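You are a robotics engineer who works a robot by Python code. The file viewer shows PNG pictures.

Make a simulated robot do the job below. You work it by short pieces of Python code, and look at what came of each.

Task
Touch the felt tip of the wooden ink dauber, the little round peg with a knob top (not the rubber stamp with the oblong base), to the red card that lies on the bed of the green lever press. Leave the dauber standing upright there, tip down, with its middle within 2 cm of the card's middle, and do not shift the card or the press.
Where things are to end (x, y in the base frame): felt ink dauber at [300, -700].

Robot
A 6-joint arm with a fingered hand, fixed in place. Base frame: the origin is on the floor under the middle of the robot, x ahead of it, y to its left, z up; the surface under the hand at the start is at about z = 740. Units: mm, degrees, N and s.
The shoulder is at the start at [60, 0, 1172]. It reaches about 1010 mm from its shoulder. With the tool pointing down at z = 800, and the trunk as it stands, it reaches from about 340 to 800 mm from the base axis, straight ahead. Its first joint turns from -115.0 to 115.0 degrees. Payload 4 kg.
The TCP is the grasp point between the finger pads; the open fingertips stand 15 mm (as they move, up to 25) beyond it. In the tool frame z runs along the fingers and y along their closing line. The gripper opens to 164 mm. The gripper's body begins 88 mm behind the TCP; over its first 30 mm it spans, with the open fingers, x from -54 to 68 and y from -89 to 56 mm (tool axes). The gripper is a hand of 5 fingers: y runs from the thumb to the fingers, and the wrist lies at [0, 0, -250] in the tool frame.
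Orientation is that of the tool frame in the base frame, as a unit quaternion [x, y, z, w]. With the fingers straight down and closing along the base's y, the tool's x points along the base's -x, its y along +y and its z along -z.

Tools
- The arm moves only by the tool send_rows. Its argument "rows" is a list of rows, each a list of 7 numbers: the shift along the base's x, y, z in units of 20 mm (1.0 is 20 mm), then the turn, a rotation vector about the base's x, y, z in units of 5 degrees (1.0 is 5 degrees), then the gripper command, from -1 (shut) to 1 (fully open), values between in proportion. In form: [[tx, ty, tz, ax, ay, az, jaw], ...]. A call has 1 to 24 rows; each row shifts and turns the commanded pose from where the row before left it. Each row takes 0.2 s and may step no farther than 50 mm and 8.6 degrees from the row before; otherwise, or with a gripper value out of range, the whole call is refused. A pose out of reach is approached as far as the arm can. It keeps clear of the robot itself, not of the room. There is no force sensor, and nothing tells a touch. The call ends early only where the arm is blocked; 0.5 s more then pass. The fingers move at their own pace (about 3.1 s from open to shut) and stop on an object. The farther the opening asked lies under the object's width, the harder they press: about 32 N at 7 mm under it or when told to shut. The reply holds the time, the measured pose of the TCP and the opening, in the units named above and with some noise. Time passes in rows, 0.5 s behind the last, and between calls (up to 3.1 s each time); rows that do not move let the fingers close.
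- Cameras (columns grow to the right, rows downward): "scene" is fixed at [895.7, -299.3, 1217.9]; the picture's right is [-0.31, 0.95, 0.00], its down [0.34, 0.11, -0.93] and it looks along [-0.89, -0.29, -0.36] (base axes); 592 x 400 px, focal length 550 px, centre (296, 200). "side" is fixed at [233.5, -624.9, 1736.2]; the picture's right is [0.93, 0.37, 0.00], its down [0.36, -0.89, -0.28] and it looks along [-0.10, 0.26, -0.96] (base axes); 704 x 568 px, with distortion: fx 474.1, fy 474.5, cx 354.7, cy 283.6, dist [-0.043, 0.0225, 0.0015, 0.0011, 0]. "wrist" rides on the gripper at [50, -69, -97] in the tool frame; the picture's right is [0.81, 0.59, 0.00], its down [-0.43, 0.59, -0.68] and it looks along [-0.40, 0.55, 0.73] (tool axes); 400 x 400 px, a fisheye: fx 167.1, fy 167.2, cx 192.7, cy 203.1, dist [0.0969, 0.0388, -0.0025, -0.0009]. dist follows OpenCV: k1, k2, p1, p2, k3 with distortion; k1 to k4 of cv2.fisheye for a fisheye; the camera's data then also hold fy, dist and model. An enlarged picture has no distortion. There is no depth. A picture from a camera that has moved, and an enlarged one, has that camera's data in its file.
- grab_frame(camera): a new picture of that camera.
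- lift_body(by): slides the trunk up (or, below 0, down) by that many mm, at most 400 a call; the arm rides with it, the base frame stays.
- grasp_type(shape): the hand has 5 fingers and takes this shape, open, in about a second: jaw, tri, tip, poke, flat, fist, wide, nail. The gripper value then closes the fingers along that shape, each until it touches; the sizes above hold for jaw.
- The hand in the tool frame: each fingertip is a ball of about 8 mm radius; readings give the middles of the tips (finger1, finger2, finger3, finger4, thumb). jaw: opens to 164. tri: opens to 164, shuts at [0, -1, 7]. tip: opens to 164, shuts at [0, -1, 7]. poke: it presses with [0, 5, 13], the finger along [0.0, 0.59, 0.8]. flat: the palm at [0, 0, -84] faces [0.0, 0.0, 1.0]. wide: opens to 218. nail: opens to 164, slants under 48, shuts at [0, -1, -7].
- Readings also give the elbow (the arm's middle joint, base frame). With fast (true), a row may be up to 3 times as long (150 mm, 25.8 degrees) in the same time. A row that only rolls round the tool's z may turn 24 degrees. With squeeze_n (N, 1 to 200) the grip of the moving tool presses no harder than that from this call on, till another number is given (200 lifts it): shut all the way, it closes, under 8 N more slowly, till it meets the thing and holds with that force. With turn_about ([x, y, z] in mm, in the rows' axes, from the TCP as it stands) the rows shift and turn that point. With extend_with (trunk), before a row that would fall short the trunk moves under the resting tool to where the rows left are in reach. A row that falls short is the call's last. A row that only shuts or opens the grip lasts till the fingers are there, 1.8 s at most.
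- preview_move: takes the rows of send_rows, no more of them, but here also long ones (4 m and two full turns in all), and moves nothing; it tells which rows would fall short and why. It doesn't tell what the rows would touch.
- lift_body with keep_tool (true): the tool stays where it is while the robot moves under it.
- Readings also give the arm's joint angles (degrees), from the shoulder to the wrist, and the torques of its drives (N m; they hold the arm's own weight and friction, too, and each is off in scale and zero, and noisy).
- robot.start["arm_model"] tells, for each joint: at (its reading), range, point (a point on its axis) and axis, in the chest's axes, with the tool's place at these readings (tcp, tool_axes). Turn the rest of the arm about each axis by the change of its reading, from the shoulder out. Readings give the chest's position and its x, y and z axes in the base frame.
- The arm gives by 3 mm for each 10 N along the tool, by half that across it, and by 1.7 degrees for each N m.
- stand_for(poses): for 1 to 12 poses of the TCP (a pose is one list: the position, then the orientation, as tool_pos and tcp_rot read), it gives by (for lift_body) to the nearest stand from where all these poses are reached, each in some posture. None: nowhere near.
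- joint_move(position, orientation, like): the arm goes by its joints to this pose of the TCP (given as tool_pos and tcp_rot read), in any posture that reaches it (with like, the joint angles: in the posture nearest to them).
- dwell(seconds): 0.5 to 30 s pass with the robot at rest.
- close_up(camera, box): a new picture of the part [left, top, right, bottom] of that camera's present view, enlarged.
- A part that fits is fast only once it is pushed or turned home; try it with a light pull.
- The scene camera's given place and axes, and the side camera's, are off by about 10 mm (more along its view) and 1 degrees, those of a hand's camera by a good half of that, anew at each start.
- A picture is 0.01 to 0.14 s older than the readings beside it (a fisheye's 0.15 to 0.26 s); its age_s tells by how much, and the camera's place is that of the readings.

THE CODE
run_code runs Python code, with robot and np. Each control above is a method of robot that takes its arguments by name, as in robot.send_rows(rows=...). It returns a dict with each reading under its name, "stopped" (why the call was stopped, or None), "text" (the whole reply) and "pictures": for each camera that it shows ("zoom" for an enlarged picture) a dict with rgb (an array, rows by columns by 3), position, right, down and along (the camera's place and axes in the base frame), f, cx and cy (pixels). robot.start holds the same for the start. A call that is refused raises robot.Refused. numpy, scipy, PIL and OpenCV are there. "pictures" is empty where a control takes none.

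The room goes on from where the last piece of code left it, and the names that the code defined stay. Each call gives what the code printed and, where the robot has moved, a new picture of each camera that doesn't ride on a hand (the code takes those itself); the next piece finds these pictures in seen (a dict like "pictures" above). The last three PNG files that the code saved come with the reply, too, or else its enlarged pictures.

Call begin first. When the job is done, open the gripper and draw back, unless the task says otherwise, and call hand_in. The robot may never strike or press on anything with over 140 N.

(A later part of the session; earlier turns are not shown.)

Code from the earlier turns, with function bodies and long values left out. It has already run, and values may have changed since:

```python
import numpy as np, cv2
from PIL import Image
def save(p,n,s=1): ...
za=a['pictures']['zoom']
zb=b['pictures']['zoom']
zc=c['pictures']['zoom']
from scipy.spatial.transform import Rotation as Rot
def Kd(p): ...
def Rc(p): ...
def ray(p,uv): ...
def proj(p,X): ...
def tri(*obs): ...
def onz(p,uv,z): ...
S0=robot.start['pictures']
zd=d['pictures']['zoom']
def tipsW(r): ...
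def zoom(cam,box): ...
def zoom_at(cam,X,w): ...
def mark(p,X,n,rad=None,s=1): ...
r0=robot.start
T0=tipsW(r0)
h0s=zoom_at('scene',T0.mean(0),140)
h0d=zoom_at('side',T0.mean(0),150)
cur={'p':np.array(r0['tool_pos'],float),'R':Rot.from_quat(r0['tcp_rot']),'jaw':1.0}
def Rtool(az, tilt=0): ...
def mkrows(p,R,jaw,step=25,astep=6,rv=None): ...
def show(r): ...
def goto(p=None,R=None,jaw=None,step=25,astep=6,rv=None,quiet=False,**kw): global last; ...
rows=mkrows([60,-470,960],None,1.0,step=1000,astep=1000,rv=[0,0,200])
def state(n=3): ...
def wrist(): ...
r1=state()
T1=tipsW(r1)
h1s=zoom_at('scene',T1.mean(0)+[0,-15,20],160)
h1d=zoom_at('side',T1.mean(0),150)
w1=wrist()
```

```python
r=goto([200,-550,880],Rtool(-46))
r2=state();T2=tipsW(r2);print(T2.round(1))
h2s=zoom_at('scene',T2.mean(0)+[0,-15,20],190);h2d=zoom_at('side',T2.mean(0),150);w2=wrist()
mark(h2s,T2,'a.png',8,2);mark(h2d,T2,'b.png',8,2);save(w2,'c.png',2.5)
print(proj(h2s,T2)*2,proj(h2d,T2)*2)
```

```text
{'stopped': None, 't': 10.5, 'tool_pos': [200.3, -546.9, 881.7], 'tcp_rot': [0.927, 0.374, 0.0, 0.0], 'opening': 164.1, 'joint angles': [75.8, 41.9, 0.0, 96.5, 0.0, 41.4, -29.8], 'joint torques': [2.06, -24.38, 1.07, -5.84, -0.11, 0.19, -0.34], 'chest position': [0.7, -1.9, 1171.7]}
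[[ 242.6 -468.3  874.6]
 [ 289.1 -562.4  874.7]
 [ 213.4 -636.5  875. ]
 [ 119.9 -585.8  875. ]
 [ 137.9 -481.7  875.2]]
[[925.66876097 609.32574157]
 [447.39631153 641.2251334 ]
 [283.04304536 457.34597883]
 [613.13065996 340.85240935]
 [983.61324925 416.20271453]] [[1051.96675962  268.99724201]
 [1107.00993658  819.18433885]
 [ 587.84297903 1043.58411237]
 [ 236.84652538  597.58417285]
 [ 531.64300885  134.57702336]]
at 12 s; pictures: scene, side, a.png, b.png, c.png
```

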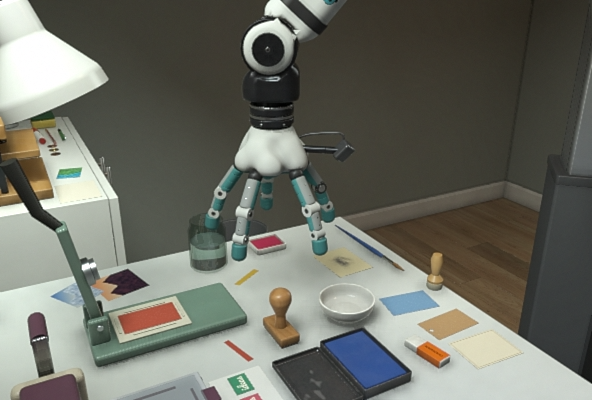

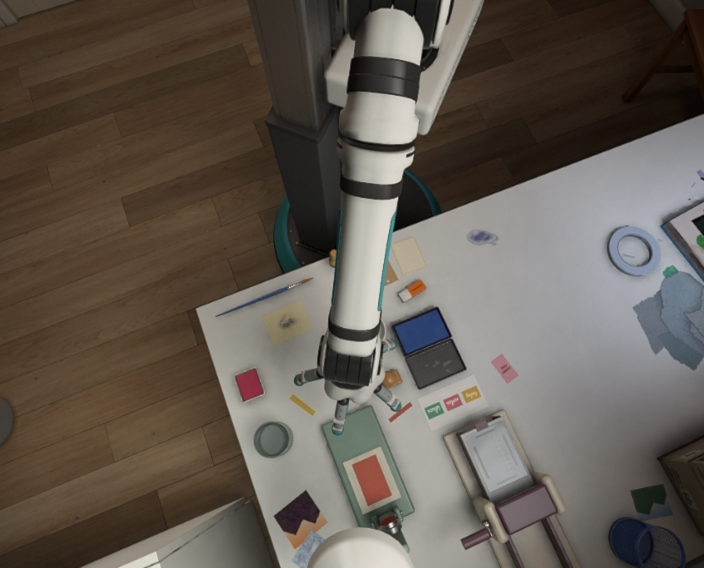

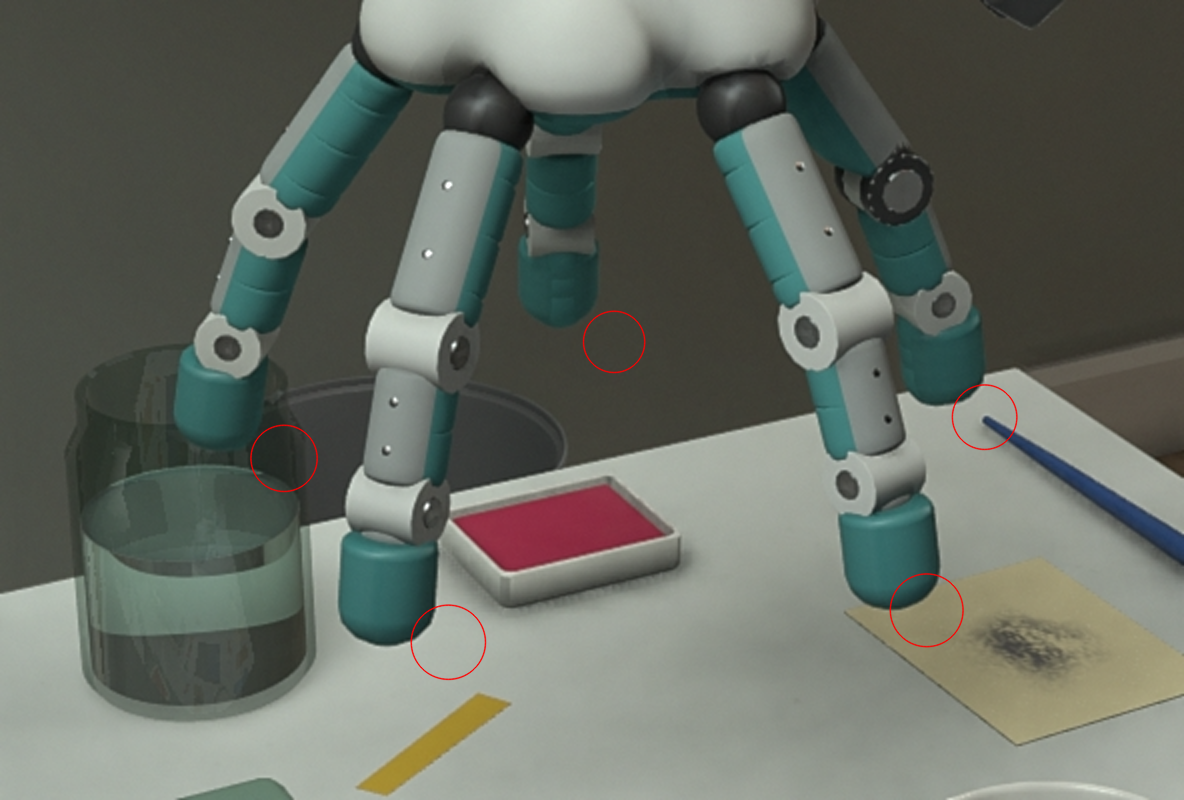

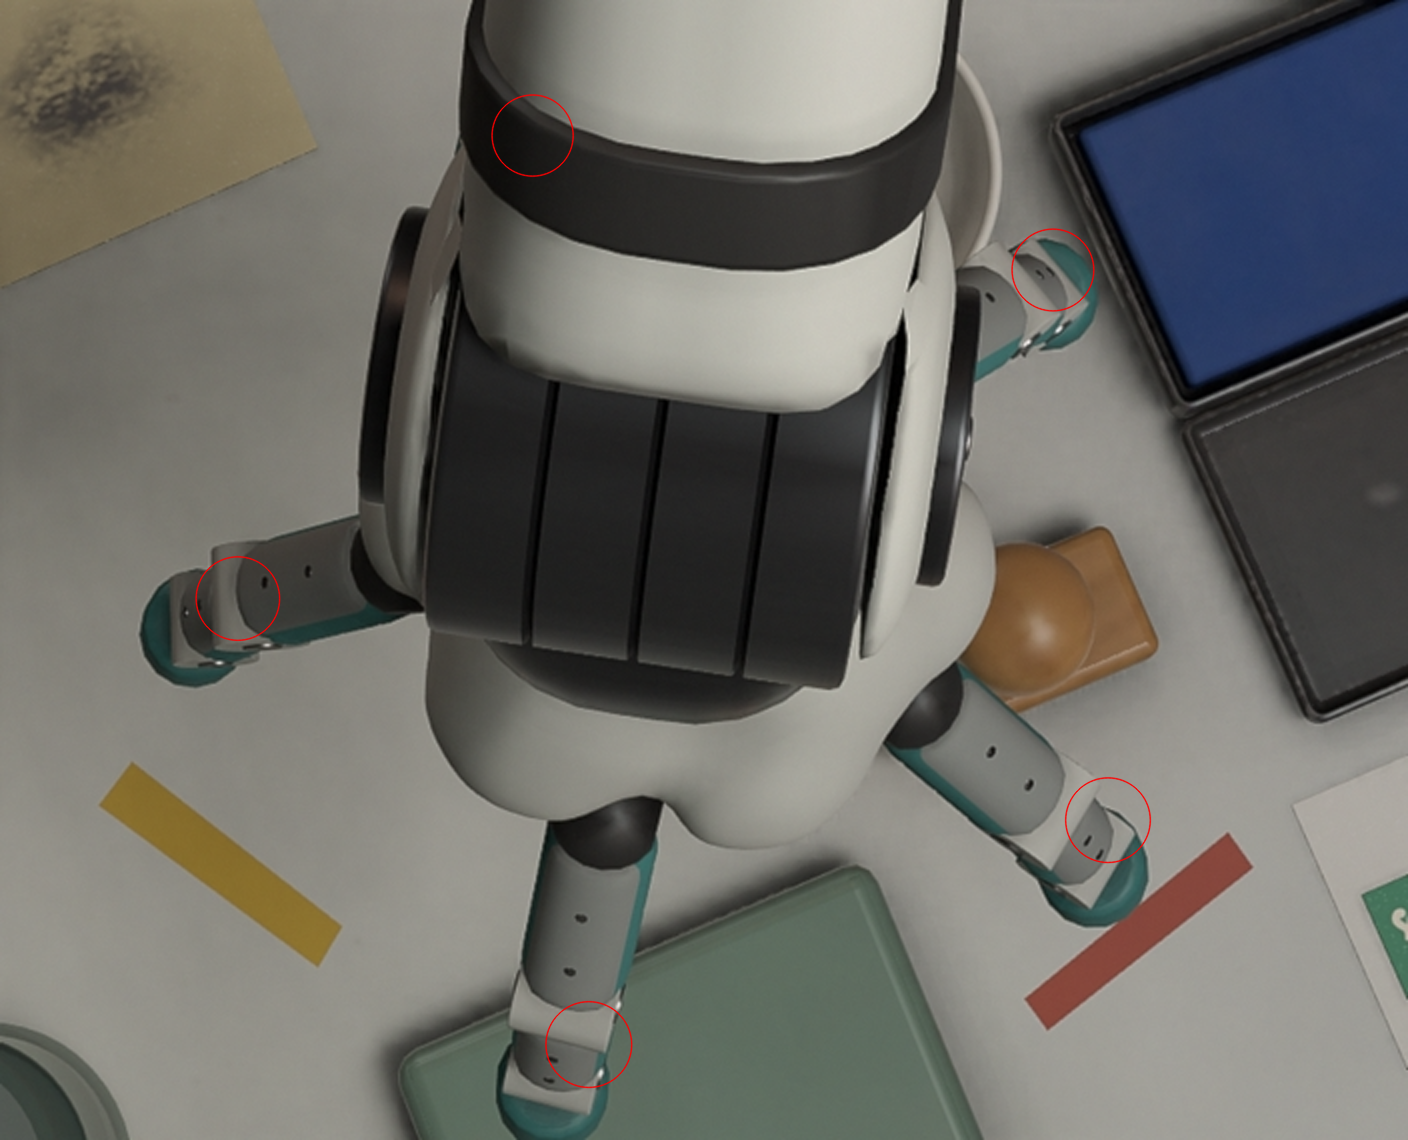

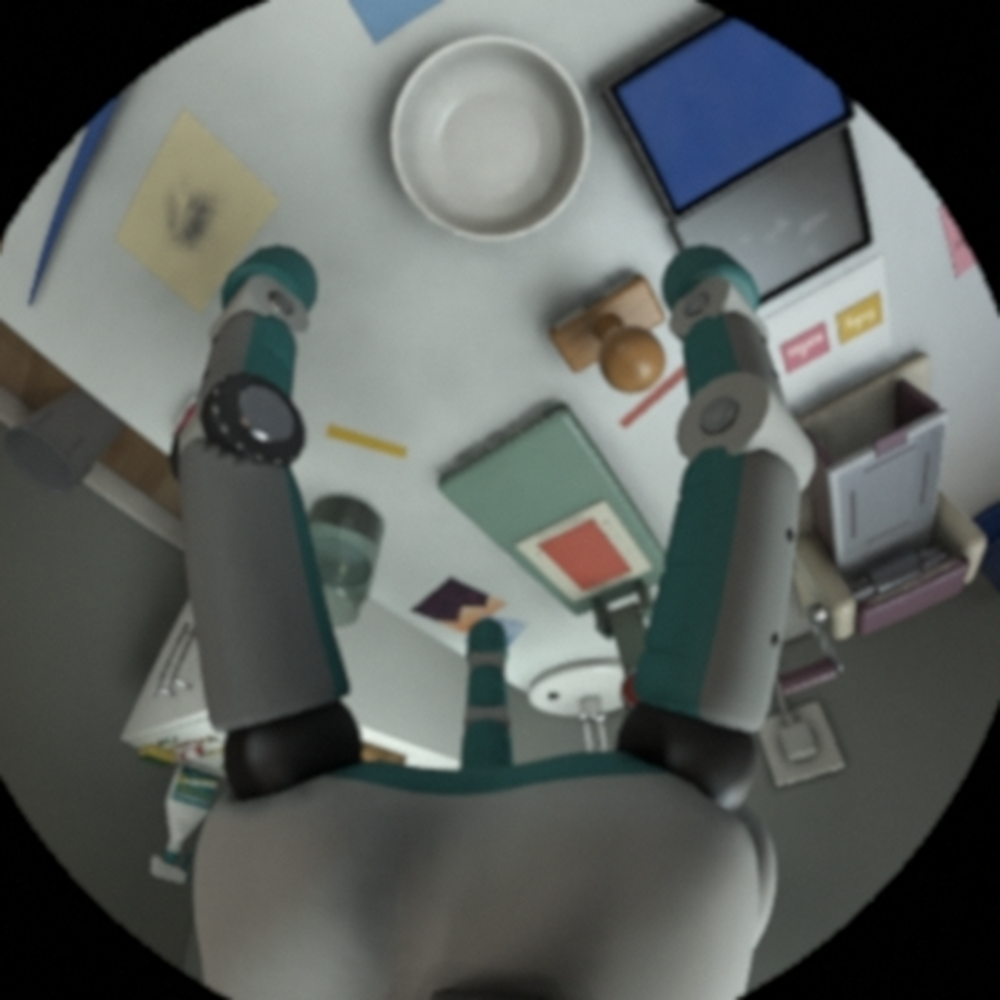

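```python
from scipy.optimize import least_squares
def s2(u,v,s=2): return ((u+.5)/s-.5,(v+.5)/s-.5)
tipobs=[(h0s,'scene',r0,{0:(470,222),1:(923,276),2:(873,383),3:(317,386),4:(105,280)}),
(h1s,'scene',r1,{0:(807,558),1:(277,513),2:(246,347),3:(668,300),4:(1020,411)}),
(h2s,'scene',r2,{0:(892,561),1:(387,596),2:(218,406),3:(558,287),4:(943,363)}),
(h0d,'side',r0,{0:(200,546),2:(1161,337),3:(1077,902),4:(463,1039)}),
(h1d,'side',r1,{0:(1169,470),1:(959,1002),2:(370,977),3:(249,432)}),
(h2d,'side',r2,{0:(1043,295),1:(1093,872),2:(552,1088),3:(195,630)})]
W=lambda u,v:s2(u,v,2.5)
feat={
'bA':[(za,'scene',(211,302)),(zd,'side',(343,298)),(w1,'wrist',W(457,108))],
'bB':[(za,'scene',(295,381)),(zd,'side',(499,264)),(w1,'wrist',W(512,36))],
'bC':[(zd,'side',(560,505)),(w1,'wrist',W(617,132))],
'bD':[(zd,'side',(401,542)),(w1,'wrist',W(561,197)),(w2,'wrist',W(377,44))],
'y1':[(h2s,'scene',s2(845,611)),(h1d,'side',s2(485,1013)),(w1,'wrist',W(459,422))],
'y2':[(h2s,'scene',s2(1018,744)),(h2d,'side',s2(316,148)),(w1,'wrist',W(512,328)),(w2,'wrist',W(280,203))],
'y3':[(h2s,'scene',s2(1042,558)),(w1,'wrist',W(380,388)),(w2,'wrist',W(117,236))],
'y4':[(zd,'side',(66,497)),(w1,'wrist',W(423,283)),(w2,'wrist',W(186,111))],
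's1':[(h2s,'scene',s2(511,703)),(h2d,'side',s2(132,762))],
's2':[(h2s,'scene',s2(479,693)),(h2d,'side',s2(99,804))],
's3':[(h2s,'scene',s2(386,795)),(h2d,'side',s2(342,927))],
's4':[(h2s,'scene',s2(357,787)),(h2d,'side',s2(318,967))],
'r1':[(zb,'scene',(398,331)),(h2d,'side',s2(1047,1030))],
'r2':[(zb,'scene',(441,362)),(h2d,'side',s2(1229,832))],
'c1':[(zb,'scene',(204,290)),(zc,'side',(345,370)),(w2,'wrist',W(585,594))],
'c2':[(zb,'scene',(300,264)),(zc,'side',(295,237)),(w2,'wrist',W(538,546))],
'c3':[(zb,'scene',(315,294)),(zc,'side',(370,204)),(w2,'wrist',W(594,517))],
'c4':[(zb,'scene',(216,321)),(zc,'side',(422,337)),(w2,'wrist',W(632,569))],
'dtop':[(za,'scene',(285,123)),(zd,'side',(306,163)),(w1,'wrist',W(397,66))],
'brush':[(za,'scene',(118,204)),(zd,'side',(161,342)),(w1,'wrist',W(401,197))]}
del feat['r1'],feat['r2']
def corr(p,d):
    q=dict(p);R=Rc(p);q['position']=np.array(p['position'])+R@d[:3];R2=R@Rot.from_rotvec(d[3:6],degrees=True).as_matrix()
    q['right'],q['down'],q['along']=R2.T;return q
def BA():
    names=list(feat);X0=np.array([tri(*[(p,uv) for p,c,uv in feat[n]])[0] for n in names])
    def unpack(x): return {'scene':x[:6],'side':x[6:12],'wrist':x[12:18]},x[18:21],x[21:].reshape(-1,3)
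    def res(x,verbose=False):
        D,(ro,zo,zt),X=unpack(x);out=[]
        for p,c,r,o in tipobs:
            q=corr(p,D[c]);R=Rot.from_quat(r['tcp_rot']).as_matrix()
            for i,uv in o.items():
                t=np.array(r['fingertips'][i],float);t[:2]*=1+ro/np.linalg.norm(t[:2]);t[2]+=zo
                Xw=np.array(r['tool_pos'])+R@t;e=(proj(q,Xw)[0]-s2(*uv))*((Xw-q['position'])@q['along'])/q['f'];out+=list(e/1.5)
                if verbose: print(c,i,e.round(1),end='; ')
        for n,Xi in zip(names,X):
            for p,c,uv in feat[n]:
                q=corr(p,D[c]);e=(proj(q,Xi)[0]-uv)*np.linalg.norm(Xi-q['position'])/q['f'];out+=list(e/(1.5 if c=='wrist' else .6))
                if verbose: print(n,c,e.round(1),end='; ')
            if n[0] in 'bysr' and n!='brush': out.append((Xi[2]-zt)/.4)
        for c,s in (('scene',1),('side',1),('wrist',.6)): out+=list(D[c][:3]/(np.array([8,8,14])*s))+list(D[c][3:]/s)
        out+=[(ro-2)/2,(zo+2.3)/1.5,(zt-740)/8]
        return np.array(out)
    s=least_squares(res,np.r_[np.zeros(18),2,-2,740,X0.ravel()],loss='soft_l1')
    res(s.x,True);D,e,X=unpack(s.x);print();print({k:v.round(2) for k,v in D.items()},e.round(1))
    P=dict(zip(names,X.round(1)));print(P);return D,e,P
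D,ex,P=BA()
print('card',np.mean([P['c%d'%i] for i in (1,2,3,4)],0))
```

```text
scene 0 [ 0.2 -0.4]; scene 1 [-1.1  0. ]; scene 2 [0.3 1.2]; scene 3 [-0.5  1.2]; scene 4 [-0.4 -0.2]; scene 0 [-0.5  0.5]; scene 1 [0.7 0.5]; scene 2 [0.1 0.8]; scene 3 [ 1.  -0.5]; scene 4 [ 0.7 -0.4]; scene 0 [-0.7 -0.3]; scene 1 [0.4 0.3]; scene 2 [0.  0.2]; scene 3 [ 1.1 -0.9]; scene 4 [ 1.1 -1.1]; side 0 [-0.3 -0.6]; side 2 [-0.1 -0.2]; side 3 [-0.8  0.3]; side 4 [-1.5  0.5]; side 0 [-1.   0.7]; side 1 [-0.1 -0.4]; side 2 [-0.1  0. ]; side 3 [ 0.7 -0.6]; side 0 [0.5 1.1]; side 1 [ 0.4 -0.6]; side 2 [0.8 1. ]; side 3 [ 1.2 -0.5]; bA scene [ 0.1 -0.3]; bA side [0.3 0.1]; bA wrist [-0.9  0.6]; bB scene [-0.1 -0.1]; bB side [0.1 0.1]; bB wrist [-0.8 -1.1]; bC side [ 0.2 -0.1]; bC wrist [-0.5  1. ]; bD side [ 0.1 -0.2]; bD wrist [-0.5  0.9]; bD wrist [0.5 0.3]; y1 scene [0.1 0.1]; y1 side [-0. -0.]; y1 wrist [0.5 0.9]; y2 scene [-0.2 -0.1]; y2 side [-0.3 -0.1]; y2 wrist [ 0.6 -1.1]; y2 wrist [ 1.1 -1.4]; y3 scene [0.1 0.3]; y3 wrist [-0.3  0.1]; y3 wrist [-0.1  0.9]; y4 side [-0.1  0.5]; y4 wrist [-0.5 -0.2]; y4 wrist [-0.2 -2.1]; s1 scene [ 0.2 -0.1]; s1 side [0.  0.2]; s2 scene [ 0.1 -0.1]; s2 side [0.1 0.1]; s3 scene [0.2 0.1]; s3 side [-0.1  0.2]; s4 scene [-0.2  0.1]; s4 side [-0.1 -0.2]; c1 scene [-0.1 -0.2]; c1 side [0.2 0. ]; c1 wrist [-1.3 -2.3]; c2 scene [-0.6 -0.1]; c2 side [-0.1 -0.5]; c2 wrist [ 0.4 -0.6]; c3 scene [0.5 0.1]; c3 side [-0.   0.3]; c3 wrist [0.2 0.9]; c4 scene [-0.2  0.2]; c4 side [-0.3 -0.3]; c4 wrist [1.3 2. ]; dtop scene [ 0.1 -0. ]; dtop side [ 0. -0.]; dtop wrist [0.2 0.5]; brush scene [-0.3  0. ]; brush side [-0.1 -0.2]; brush wrist [ 0.2 -0.8]; 
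{'scene': array([ 2.42, -0.71, 13.09, -0.85,  0.66,  0.45]), 'side': array([-2.66,  3.41,  0.91,  0.66,  0.29, -0.86]), 'wrist': array([  0.48,  -4.  , -11.48,   0.05,  -0.42,  -0.05])} [  2.2  -2.4 739.4]
{'bA': array([  81.1, -333. ,  739.3]), 'bB': array([ 121.3, -304. ,  739.4]), 'bC': array([ 168.1, -368.4,  739.4]), 'bD': array([ 127.7, -397.9,  739.4]), 'y1': array([  18.2, -537.7,  739.4]), 'y2': array([  78.8, -472. ,  739.4]), 'y3': array([ -31.6, -489.5,  739.5]), 'y4': array([  28.2, -425. ,  739.4]), 's1': array([  97.8, -612.4,  739.4]), 's2': array([  94.9, -623.2,  739.4]), 's3': array([ 154.4, -626.6,  739.4]), 's4': array([ 152.8, -636. ,  739.4]), 'c1': array([ 317.9, -747. ,  760.3]), 'c2': array([ 261.2, -689.6,  761.3]), 'c3': array([ 296.8, -655. ,  760.5]), 'c4': array([ 353.2, -712.4,  760.7]), 'dtop': array([  63.1, -316.1,  798.3]), 'brush': array([  35.5, -369.3,  744.9])}
card [ 307.275 -701.     760.7  ]
at 12 s; pictures: none, as the robot has not moved
```

```python
C=lambda p,c:corr(p,D[c])
qa=C(za,'scene')
def prof(q,ax,uv):
    o,d=ray(q,uv);t=((np.array(ax)-o[:2])@d[:2])/(d[:2]@d[:2]);X=o+t*d;return round(X[2]-739.4,1),round(float(np.linalg.norm(X[:2]-ax)),1)
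for uv in [(263,122),(307,125),(250,149),(312,153),(255,219),(294,222),(231,238),(313,244),(228,262),(310,268),(229,280),(309,285)]: print(uv,prof(qa,[63.1,-316.1],uv))
print('lever end',tri((C(zb,'scene'),(108,130)),(C(zc,'side'),(470,512))))
print('die',tri((C(zb,'scene'),(166,211)),(C(zc,'side'),(409,416))))
# lamp: rim circle + cone fit
lz=zoom('scene',[0,0,210,142]);ld=zoom('side',[290,480,430,568])
save(lz,'a.png',2);save(ld,'b.png',1.5)
print({a:b for a,b in lz.items() if a!='rgb'})
```

```text
(263, 122) (np.float64(58.3), 6.9)
(307, 125) (np.float64(59.2), 6.8)
(250, 149) (np.float64(48.0), 10.1)
(312, 153) (np.float64(49.4), 9.3)
(255, 219) (np.float64(22.6), 6.3)
(294, 222) (np.float64(23.4), 6.1)
(231, 238) (np.float64(14.4), 13.3)
(313, 244) (np.float64(16.3), 12.8)
(228, 262) (np.float64(5.3), 13.5)
(310, 268) (np.float64(7.3), 12.7)
(229, 280) (np.float64(-1.4), 12.6)
(309, 285) (np.float64(0.9), 13.0)
lever end (array([ 380.7, -759.8,  932.1]), [1.3, 1.3])
die (array([ 350.2, -744.3,  852.7]), [0.8, 0.8])
{'position': array([ 895.7, -299.3, 1217.9]), 'right': array([-0.3081,  0.9514,  0.    ]), 'down': array([ 0.3446,  0.1116, -0.9321]), 'along': array([-0.8868, -0.2872, -0.3622]), 'f': 1547.9, 'cx': 833.8, 'cy': 563.4, 'age_s': 0.129}
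at 12 s; pictures: a.png, b.png
```

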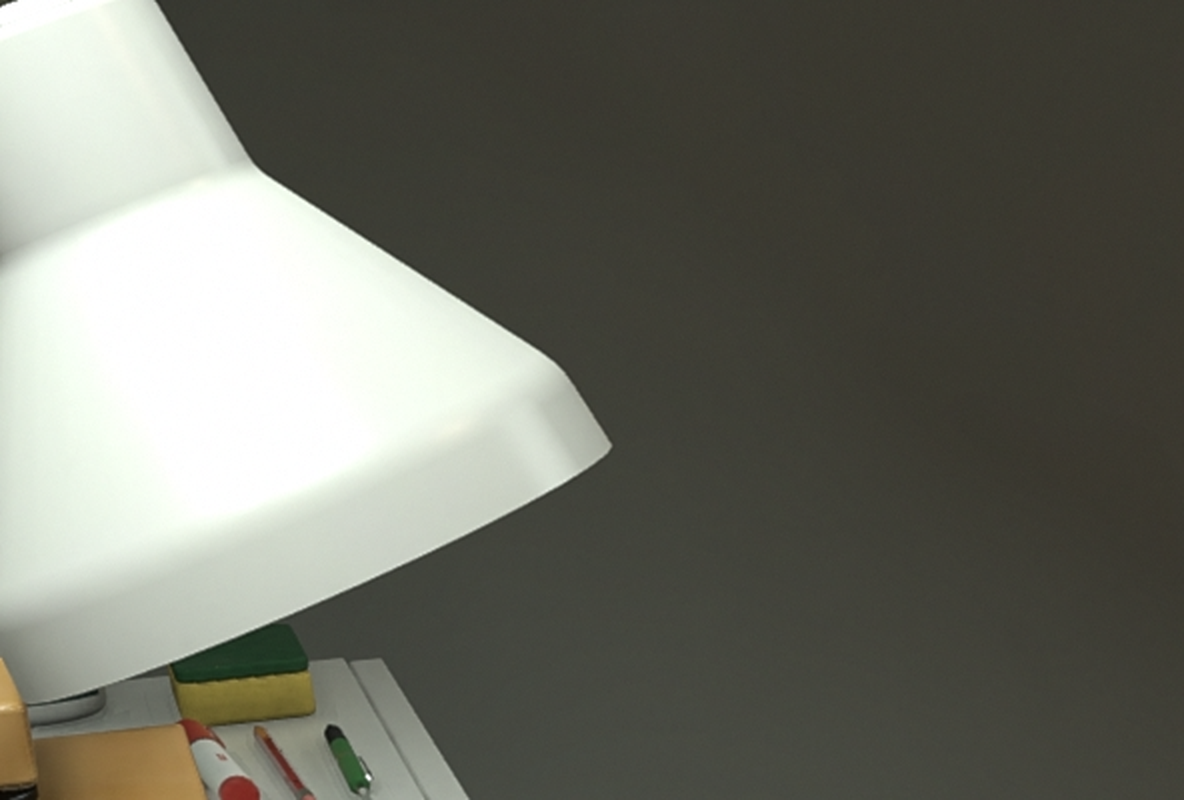

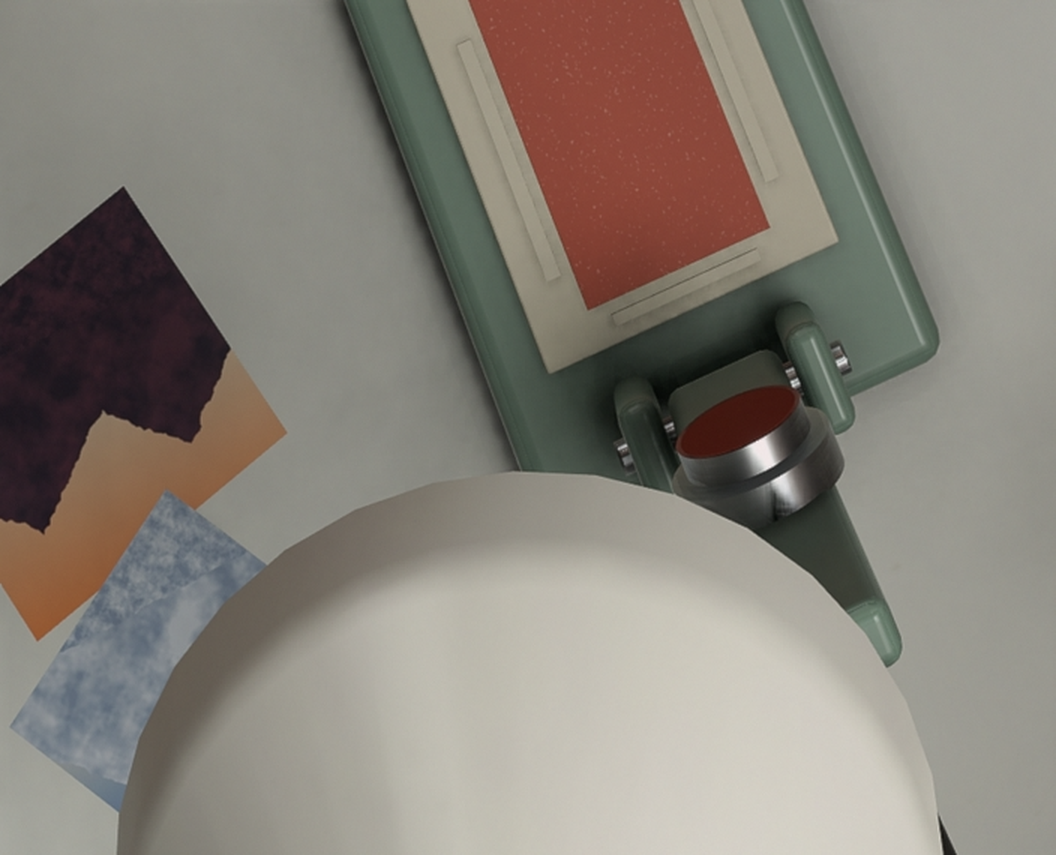

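```python
ql,qd=C(lz,'scene'),C(ld,'side')
o1=[s2(*u) for u in [(612,446),(560,484),(450,541),(300,610),(170,664),(100,690),(45,703)]]
o2=[s2(*u,1.5) for u in [(520,471),(600,476),(680,494),(760,533),(830,592),(890,667),(932,770),(430,483),(355,510),(285,550),(175,665),(138,740),(118,840)]]
def rim(x,n=720):
    ax=np.array([x[3],x[4],1.]);ax/=np.linalg.norm(ax);e1=np.cross(ax,[1,0,0]);e1/=np.linalg.norm(e1);e2=np.cross(ax,e1);a=np.linspace(0,2*np.pi,n)
    return x[:3]+x[5]*(np.outer(np.cos(a),e1)+np.outer(np.sin(a),e2))
def rl(x):
    X=rim(x,4000);a=proj(ql,X);b=proj(qd,X)
    return [np.linalg.norm(a-u,axis=1).min() for u in o1]+[np.linalg.norm(b-u,axis=1).min() for u in o2]+[a[:,0].max()-o1[0][0]]
s=least_squares(rl,[300,-790,1080,0,-.45,70],x_scale=[10,10,10,.1,.1,10],diff_step=1e-3);print(s.x.round(2),np.round(s.fun,1))
RIM=rim(s.x);card=np.array([307.3,-701,760.7])
i=np.linalg.norm(RIM[:,:2]-card[:2],axis=1).argmin();print(RIM[i],RIM[:,2].min())
for t in (0,5,10,15,20,25):
  for az in (-46,-70):
    z=Rtool(az,t).as_matrix()[:,2];tcp=card+[-2,2,50];w=tcp-250*z
    print(t,az,w.round(),np.linalg.norm(RIM-w,axis=1).min().round(),np.linalg.norm(RIM-w-[0,0,20],axis=1).min().round())
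r=robot.grasp_type(shape='tri');print(r['text'])
r=goto(jaw=-0.5);print(r['fingertips'])
r=robot.dwell(seconds=1);print(r['text'])
save(zoom_at('scene',cur['p']+[0,-15,70],260),'a.png',2);save(wrist(),'b.png',2)
```

```text
[ 3.14750e+02 -7.90340e+02  1.06679e+03  9.00000e-02 -4.20000e-01
  6.89500e+01] [4.1 0.9 3.4 3.5 1.5 0.8 3.9 0.3 1.8 4.3 4.2 1.2 0.7 5.4 1.5 3.7 4.4 2.2
 1.1 5.2 1.9]
[ 309.94709233 -727.15679393 1093.98665628] 1039.4066870976392
0 -46 [ 305. -699. 1061.] 44.0 31.0
0 -70 [ 305. -699. 1061.] 44.0 31.0
5 -46 [ 290. -683. 1060.] 58.0 49.0
5 -70 [ 298. -679. 1060.] 61.0 52.0
10 -46 [ 275. -668. 1057.] 75.0 68.0
10 -70 [ 290. -658. 1057.] 80.0 73.0
15 -46 [ 260. -652. 1052.] 94.0 87.0
15 -70 [ 283. -638. 1052.] 101.0 95.0
20 -46 [ 246. -637. 1046.] 115.0 108.0
20 -70 [ 276. -619. 1046.] 123.0 116.0
25 -46 [ 232. -623. 1037.] 135.0 128.0
25 -70 [ 269. -600. 1037.] 144.0 138.0
t: 12.9
tool_pos: [200.4, -546.9, 881.7]
tcp_rot: [0.927, 0.374, 0.0, 0.0]
opening: 164.1
shape: tri
fingertips: [[111.8, -35.5, -9.8], [53.1, 72.7, 7.0], [-52.8, 73.6, 6.7], [-112.3, -36.3, -9.4], [0.3, -90.3, 6.5]]
joint angles: [75.8, 41.9, 0.0, 96.5, 0.0, 41.4, -29.7]
joint torques: [1.98, -24.32, 1.23, -5.72, -0.2, 0.11, -0.3]
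elbow: [123.7, -258.5, 1405.8]
trunk travel left (down, up): [-700.0, 290.0]
chest position: [0.7, -1.9, 1171.7]
chest axes: [[1.0, 0.0, -0.0002], [0.0, 1.0, 0.0014], [0.0002, -0.0014, 1.0]]
{'stopped': None, 't': 16.0, 'tool_pos': [200.4, -546.9, 881.7], 'tcp_rot': [0.927, 0.374, 0.0, 0.0], 'opening': 41.5, 'joint angles': [75.8, 41.9, 0.0, 96.5, 0.0, 41.4, -29.8], 'joint torques': [1.9, -24.5, 1.29, -5.75, -0.16, 0.1, -0.31], 'chest position': [0.7, -1.9, 1171.7]}
[[112.6, -36.9, -11.9], [16.9, 22.6, 7.1], [-16.9, 23.4, 7.2], [-113.4, -36.8, -11.7], [-0.3, -28.6, 6.1]]
t: 17.0
tool_pos: [200.4, -546.9, 881.7]
tcp_rot: [0.927, 0.374, 0.0, 0.0]
opening: 41.5
shape: tri
fingertips: [[112.6, -36.9, -11.9], [16.9, 22.6, 7.1], [-16.9, 23.4, 7.2], [-113.4, -36.8, -11.7], [-0.3, -28.6, 6.1]]
joint angles: [75.8, 41.9, 0.0, 96.5, 0.0, 41.4, -29.7]
joint torques: [1.86, -24.45, 1.21, -5.64, -0.19, 0.12, -0.3]
elbow: [123.7, -258.5, 1405.8]
trunk travel left (down, up): [-700.0, 290.0]
chest position: [0.7, -1.9, 1171.7]
chest axes: [[1.0, 0.0, -0.0002], [0.0, 1.0, 0.0014], [0.0002, -0.0014, 1.0]]
at 17 s; pictures: scene, side, a.png, b.png
```

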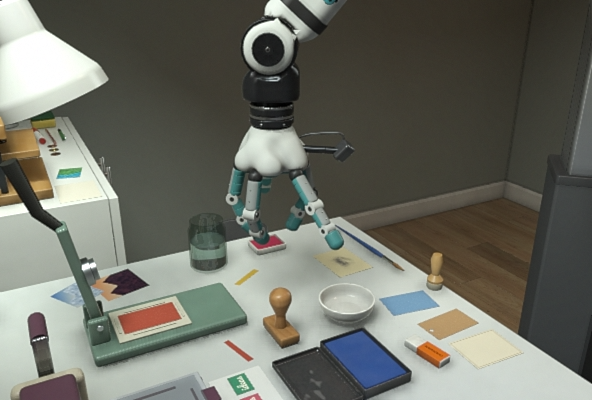

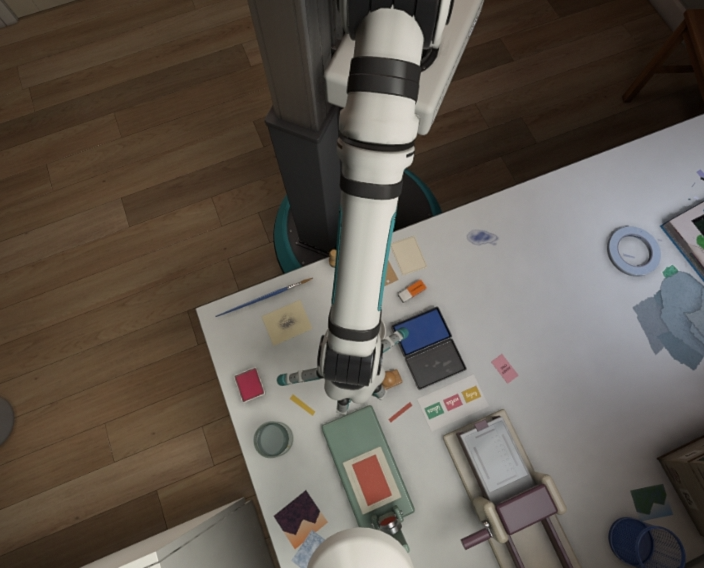

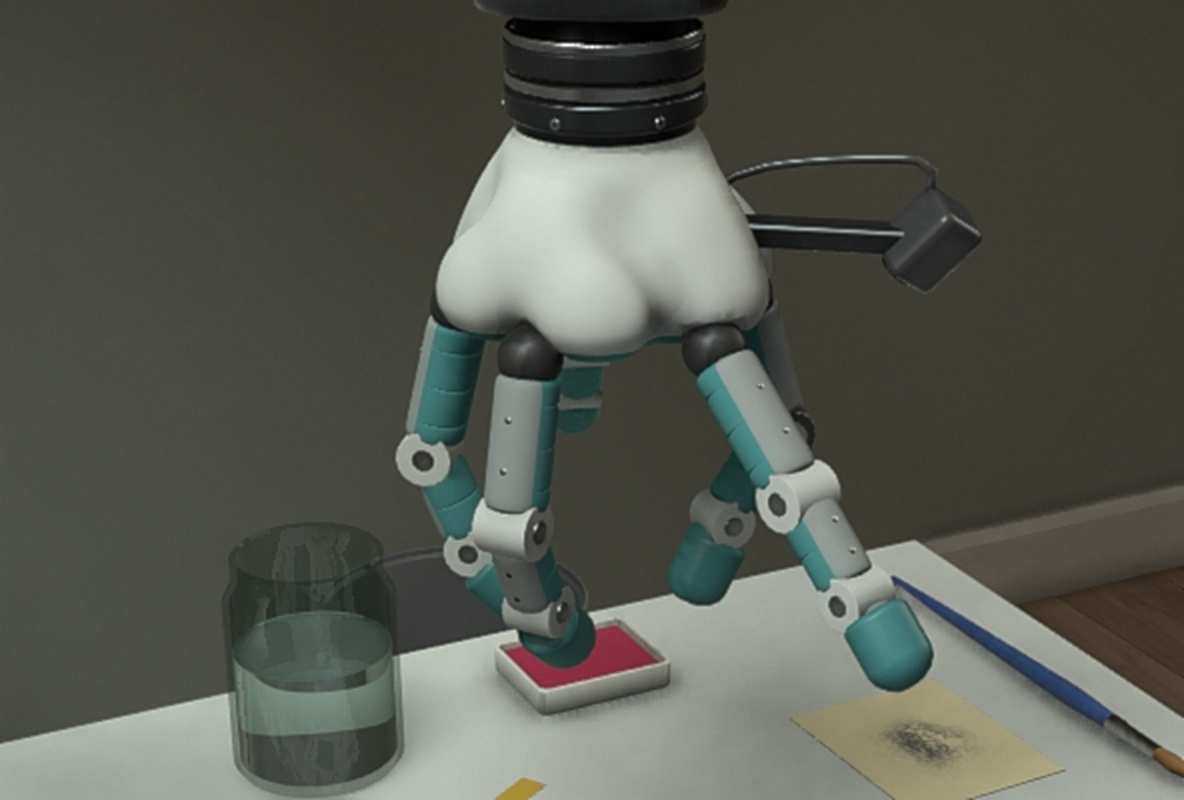

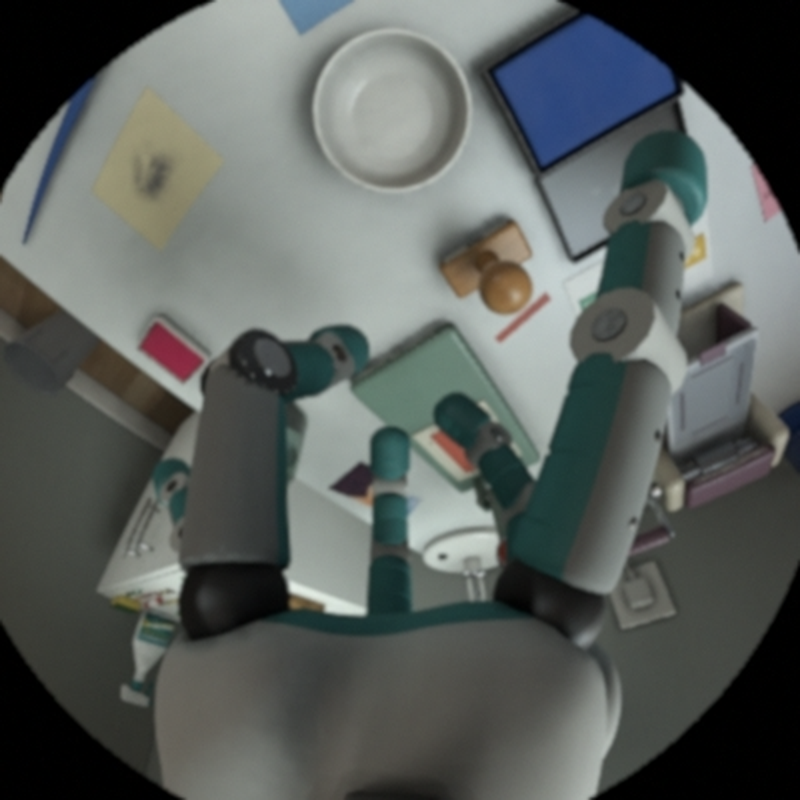

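```python
dau=np.array([63.1,-316.1,739.4])
def prev(ps):
    sv=dict(cur);rows=[]
    for p,R in ps:
        rows+=mkrows(p,R,cur['jaw'],step=1000,astep=1000);cur.update(p=np.array(p,float),R=R)
    cur.update(sv);return robot.preview_move(rows=rows)['text']
for az in (-90,-70,-55,-30,0):
    R=Rtool(az,12)
    print(az,prev([(dau+[0,0,130],R),(dau+[0,0,48],R)]))
R=Rtool(-55,12)
print(prev([([240,-620,840],R),([305,-699,825],R),([305,-699,808],R)]))
print('crank',tri((C(zb,'scene'),(62,287)),(C(zc,'side'),(648,492))))
print('stamp top',tri((C(zb,'scene'),(488,260)),(C(h2d,'side'),s2(1025,617))))
```

```text
-90 would fall short: row 1, 2 (row 1: joint 3 at its end (1 is at the shoulder); short by 29.0 mm and 5.0 degrees; another posture of the arm reaches the last pose; with extend_with the robot looks for a place from which the rows are in reach)
fingertips at the last pose, as now bent (base frame): [[176.0, -275.0, 791.0], [80.0, -338.0, 786.0], [46.0, -338.0, 786.0], [-50.0, -275.0, 791.0], [63.0, -287.0, 776.0]]
-70 would fall short: row 1, 2 (row 1: joint 3 at its end (1 is at the shoulder); short by 26.0 mm and 3.0 degrees; another posture of the arm reaches the last pose; with extend_with the robot looks for a place from which the rows are in reach)
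fingertips at the last pose, as now bent (base frame): [[156.0, -239.0, 791.0], [87.0, -330.0, 786.0], [55.0, -342.0, 786.0], [-56.0, -316.0, 791.0], [54.0, -288.0, 776.0]]
-55 would fall short: row 1, 2 (row 1: joint 3 at its end (1 is at the shoulder); short by 21.0 mm and 1.0 degrees; another posture of the arm reaches the last pose; with extend_with the robot looks for a place from which the rows are in reach)
fingertips at the last pose, as now bent (base frame): [[133.0, -217.0, 791.0], [91.0, -324.0, 786.0], [63.0, -343.0, 786.0], [-52.0, -347.0, 791.0], [47.0, -291.0, 776.0]]
-30 every row is in reach
fingertips at the last pose, as now bent (base frame): [[86.0, -197.0, 791.0], [92.0, -311.0, 786.0], [75.0, -340.0, 786.0], [-27.0, -392.0, 791.0], [40.0, -300.0, 776.0]]
0 every row is in reach
fingertips at the last pose, as now bent (base frame): [[24.0, -201.0, 791.0], [87.0, -297.0, 786.0], [87.0, -331.0, 786.0], [25.0, -427.0, 791.0], [36.0, -314.0, 776.0]]
every row is in reach
fingertips at the last pose, as now bent (base frame): [[375.0, -600.0, 812.0], [333.0, -706.0, 807.0], [305.0, -726.0, 807.0], [190.0, -730.0, 812.0], [289.0, -674.0, 797.0]]
crank (array([ 476.1, -727.9,  868.5]), [0.8, 0.8])
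stamp top (array([ 264.8, -515.3,  799.6]), [0.2, 0.2])
at 17 s; pictures: scene, side
```

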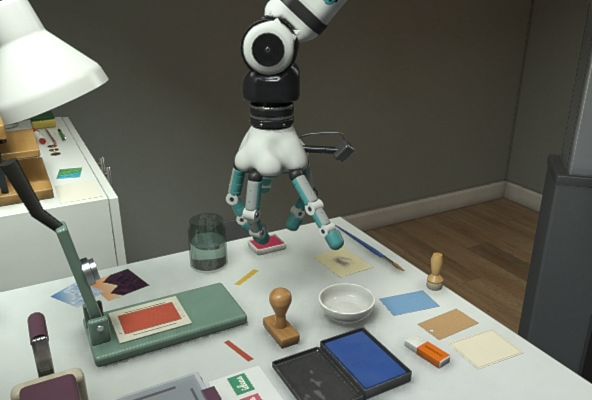

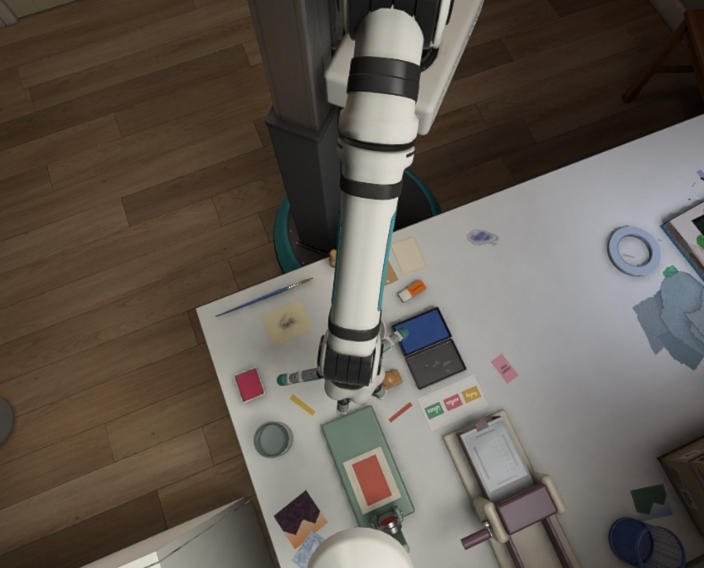

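```python
r=robot.lift_body(by=120);show(r)
cur['p']=cur['p']+[0,0,120]
for az in (-85,-75):
    R=Rtool(az,12)
    print(az,prev([([100,-430,900],R),(dau+[0,0,110],R),(dau+[0,0,48],R)]))
R=Rtool(-55,12)
print(prev([([240,-620,840],R),([305,-699,825],R),([305,-699,808],R)]))
```

```text
{'stopped': None, 't': 19.1, 'tool_pos': [197.6, -548.5, 1001.3], 'tcp_rot': [0.927, 0.374, -0.001, -0.001], 'opening': 41.5, 'joint angles': [75.8, 42.1, 0.0, 96.4, 0.0, 41.4, -29.8], 'joint torques': [2.15, -24.93, 1.33, -5.41, -0.23, 0.2, -0.3], 'chest position': [0.3, -2.6, 1291.9]}
-85 every row is in reach
fingertips at the last pose, as now bent (base frame): [[171.0, -265.0, 792.0], [81.0, -336.0, 786.0], [47.0, -339.0, 786.0], [-54.0, -285.0, 792.0], [60.0, -286.0, 777.0]]
-75 would fall short: row 1, 2, 3 (row 1: the arm can't take that pose from this posture; short by 7.0 mm and 1.0 degrees; another posture of the arm reaches the last pose; with extend_with the robot looks for a place from which the rows are in reach)
fingertips at the last pose, as now bent (base frame): [[161.0, -247.0, 792.0], [85.0, -332.0, 786.0], [52.0, -341.0, 786.0], [-57.0, -305.0, 792.0], [55.0, -287.0, 777.0]]
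every row is in reach
fingertips at the last pose, as now bent (base frame): [[374.0, -600.0, 812.0], [331.0, -706.0, 807.0], [304.0, -726.0, 807.0], [189.0, -730.0, 812.0], [288.0, -674.0, 797.0]]
at 19 s; pictures: scene, side
```

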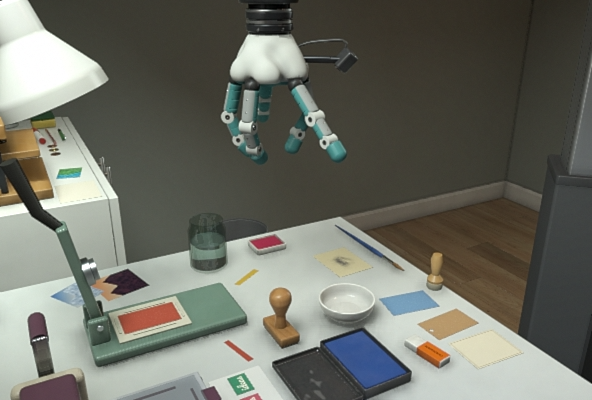

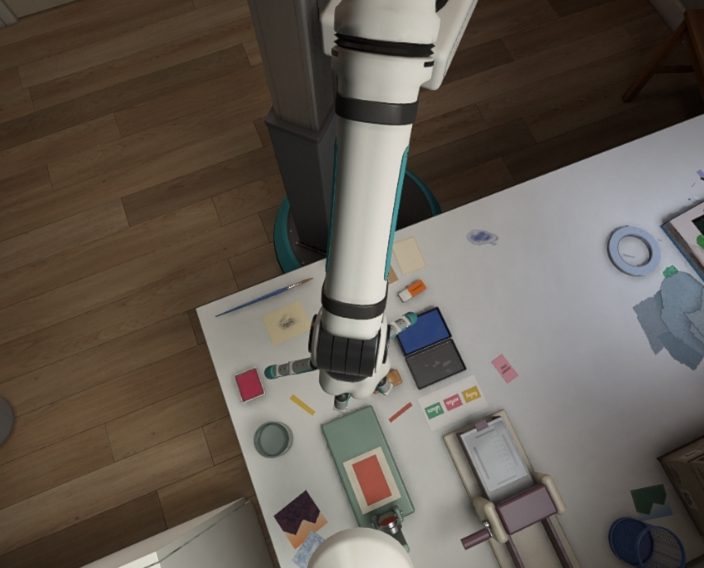

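```python
Rp=Rtool(-89.5,12)
print(prev([([65,-540,900],Rp),([64,-420,870],Rp),(dau+[0,0,110],Rp),(dau+[0,0,48],Rp)]))
r=goto([65,-540,900],Rp,jaw=-0.4)
if not r['stopped']: r=goto([64,-420,870],step=15)
if not r['stopped']: r=goto(dau+[0,0,110],step=12)
r3=state();T3=tipsW(r3);print(r3['tool_pos'],T3.round(1))
h3=zoom_at('scene',dau+[0,-15,80],180);mark(C(h3,'scene'),T3,'a.png',8,2)
w3=wrist();mark(C(w3,'wrist'),np.array([dau,dau+[0,0,59]]),'b.png',None,2)
```

```text
every row is in reach
fingertips at the last pose, as now bent (base frame): [[175.0, -274.0, 792.0], [79.0, -337.0, 786.0], [45.0, -337.0, 786.0], [-51.0, -276.0, 792.0], [62.0, -286.0, 777.0]]
{'stopped': None, 't': 21.2, 'tool_pos': [63.6, -536.9, 900.9], 'tcp_rot': [0.995, 0.003, -0.001, 0.104], 'opening': 49.2, 'joint angles': [89.6, 47.6, 0.0, 108.7, -0.6, 11.7, 0.7], 'joint torques': [2.04, -23.45, 1.21, -3.39, -0.15, -0.08, -0.4], 'chest position': [-0.1, -0.8, 1292.0]}
{'stopped': None, 't': 23.4, 'tool_pos': [61.2, -419.4, 870.5], 'tcp_rot': [0.995, 0.004, -0.002, 0.104], 'opening': 49.2, 'joint angles': [89.6, 45.2, 0.0, 127.7, 2.0, -4.9, -2.0], 'joint torques': [2.13, -19.53, 1.14, -1.26, -0.21, -0.1, -0.27], 'chest position': [-0.1, -0.4, 1292.0]}
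{'stopped': None, 't': 26.2, 'tool_pos': [63.3, -314.9, 849.6], 'tcp_rot': [0.995, 0.004, -0.001, 0.104], 'opening': 49.2, 'joint angles': [89.4, 47.7, 0.0, 141.3, 0.6, -20.9, -0.4], 'joint torques': [1.6, -17.26, 1.18, 1.69, -0.11, -0.25, -0.3], 'chest position': [-0.3, -1.0, 1291.5]}
[  63.3        -314.9         849.66666667] [[ 175.6 -275.5  853.4]
 [  82.7 -341.4  848.4]
 [  44.4 -342.5  848.5]
 [ -50.4 -277.4  853.8]
 [  63.3 -285.5  837.6]]
at 28 s; pictures: scene, side, a.png, b.png
```

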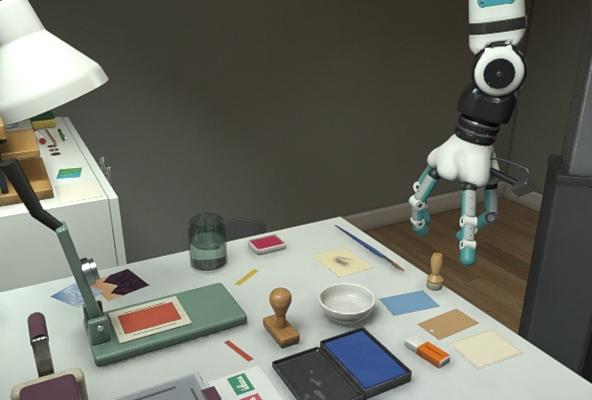

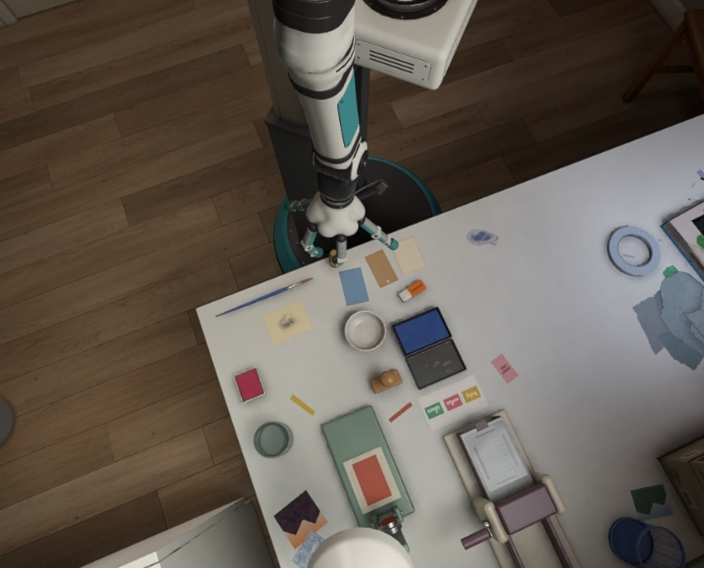

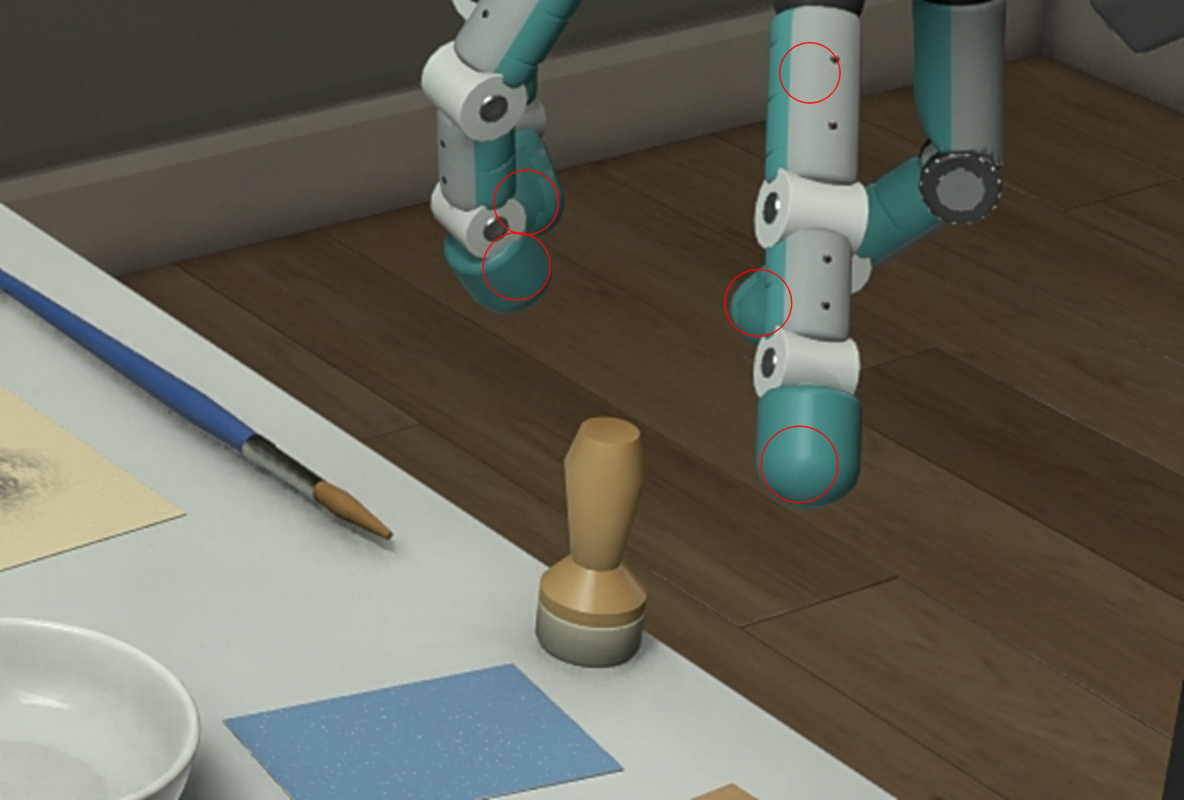

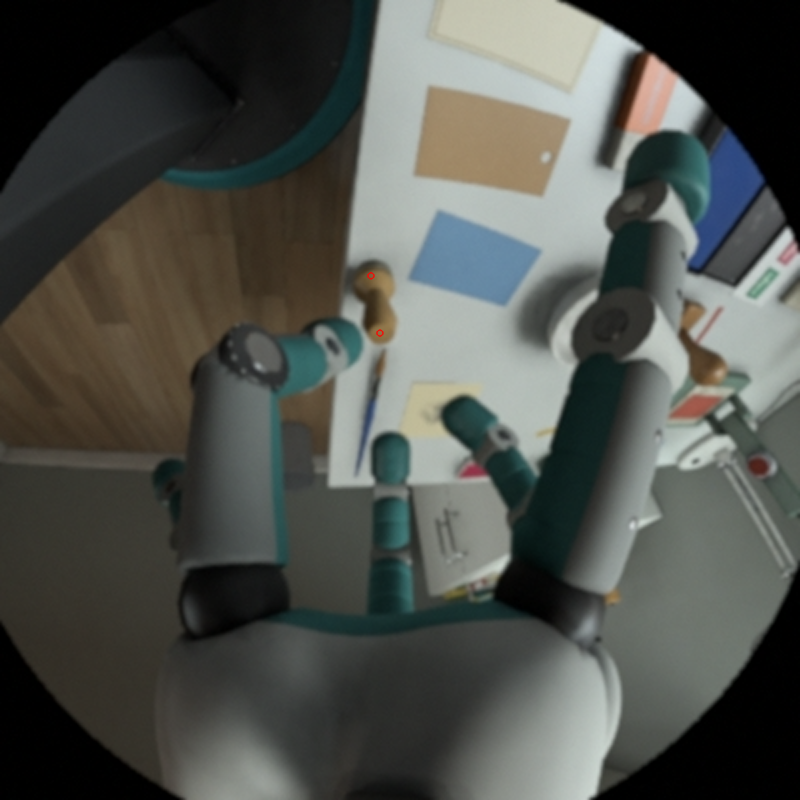

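```python
r=goto([63.1,-315.9,786.3],step=8)
r=goto(jaw=-0.62)
r4=state();T4=tipsW(r4);print(r4['tool_pos'],r4['opening'],T4.round(1))
for i in (1,2,4): print(i,np.linalg.norm(T4[i,:2]-dau[:2]).round(1),(T4[i,2]-dau[2]).round(1))
h4=zoom_at('scene',dau+[0,-15,50],120);mark(C(h4,'scene'),T4,'a.png',8,1.5)
w4=zoom('wrist',[130,130,260,260]);save(w4,'b.png',2)
save(zoom_at('side',dau+[0,0,40],100),'c.png')
```

```text
{'stopped': None, 't': 29.7, 'tool_pos': [61.7, -314.1, 787.3], 'tcp_rot': [0.995, 0.004, -0.002, 0.104], 'opening': 49.2, 'joint angles': [89.4, 60.2, 0.0, 134.4, 0.5, -26.5, -0.3], 'joint torques': [1.99, -19.1, 1.12, 2.84, -0.25, -0.24, -0.26], 'chest position': [-0.3, -1.3, 1291.6]}
{'stopped': None, 't': 31.0, 'tool_pos': [61.6, -314.1, 787.5], 'tcp_rot': [0.995, 0.004, -0.001, 0.104], 'opening': 30.2, 'joint angles': [89.5, 60.1, 0.0, 134.4, 0.4, -26.5, -0.3], 'joint torques': [1.88, -18.8, 1.09, 2.7, -0.22, -0.12, -0.31], 'chest position': [-0.3, -1.2, 1291.6]}
[  61.6        -314.1         787.53333333] 31.1 [[ 173.8 -275.8  790.1]
 [  76.4 -334.1  785.8]
 [  48.  -333.9  785. ]
 [ -51.1 -277.4  791.1]
 [  60.6 -292.1  775.6]]
1 22.3 46.4
2 23.3 45.6
4 24.1 36.2
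at 33 s; pictures: scene, side, a.png, b.png, c.png
```

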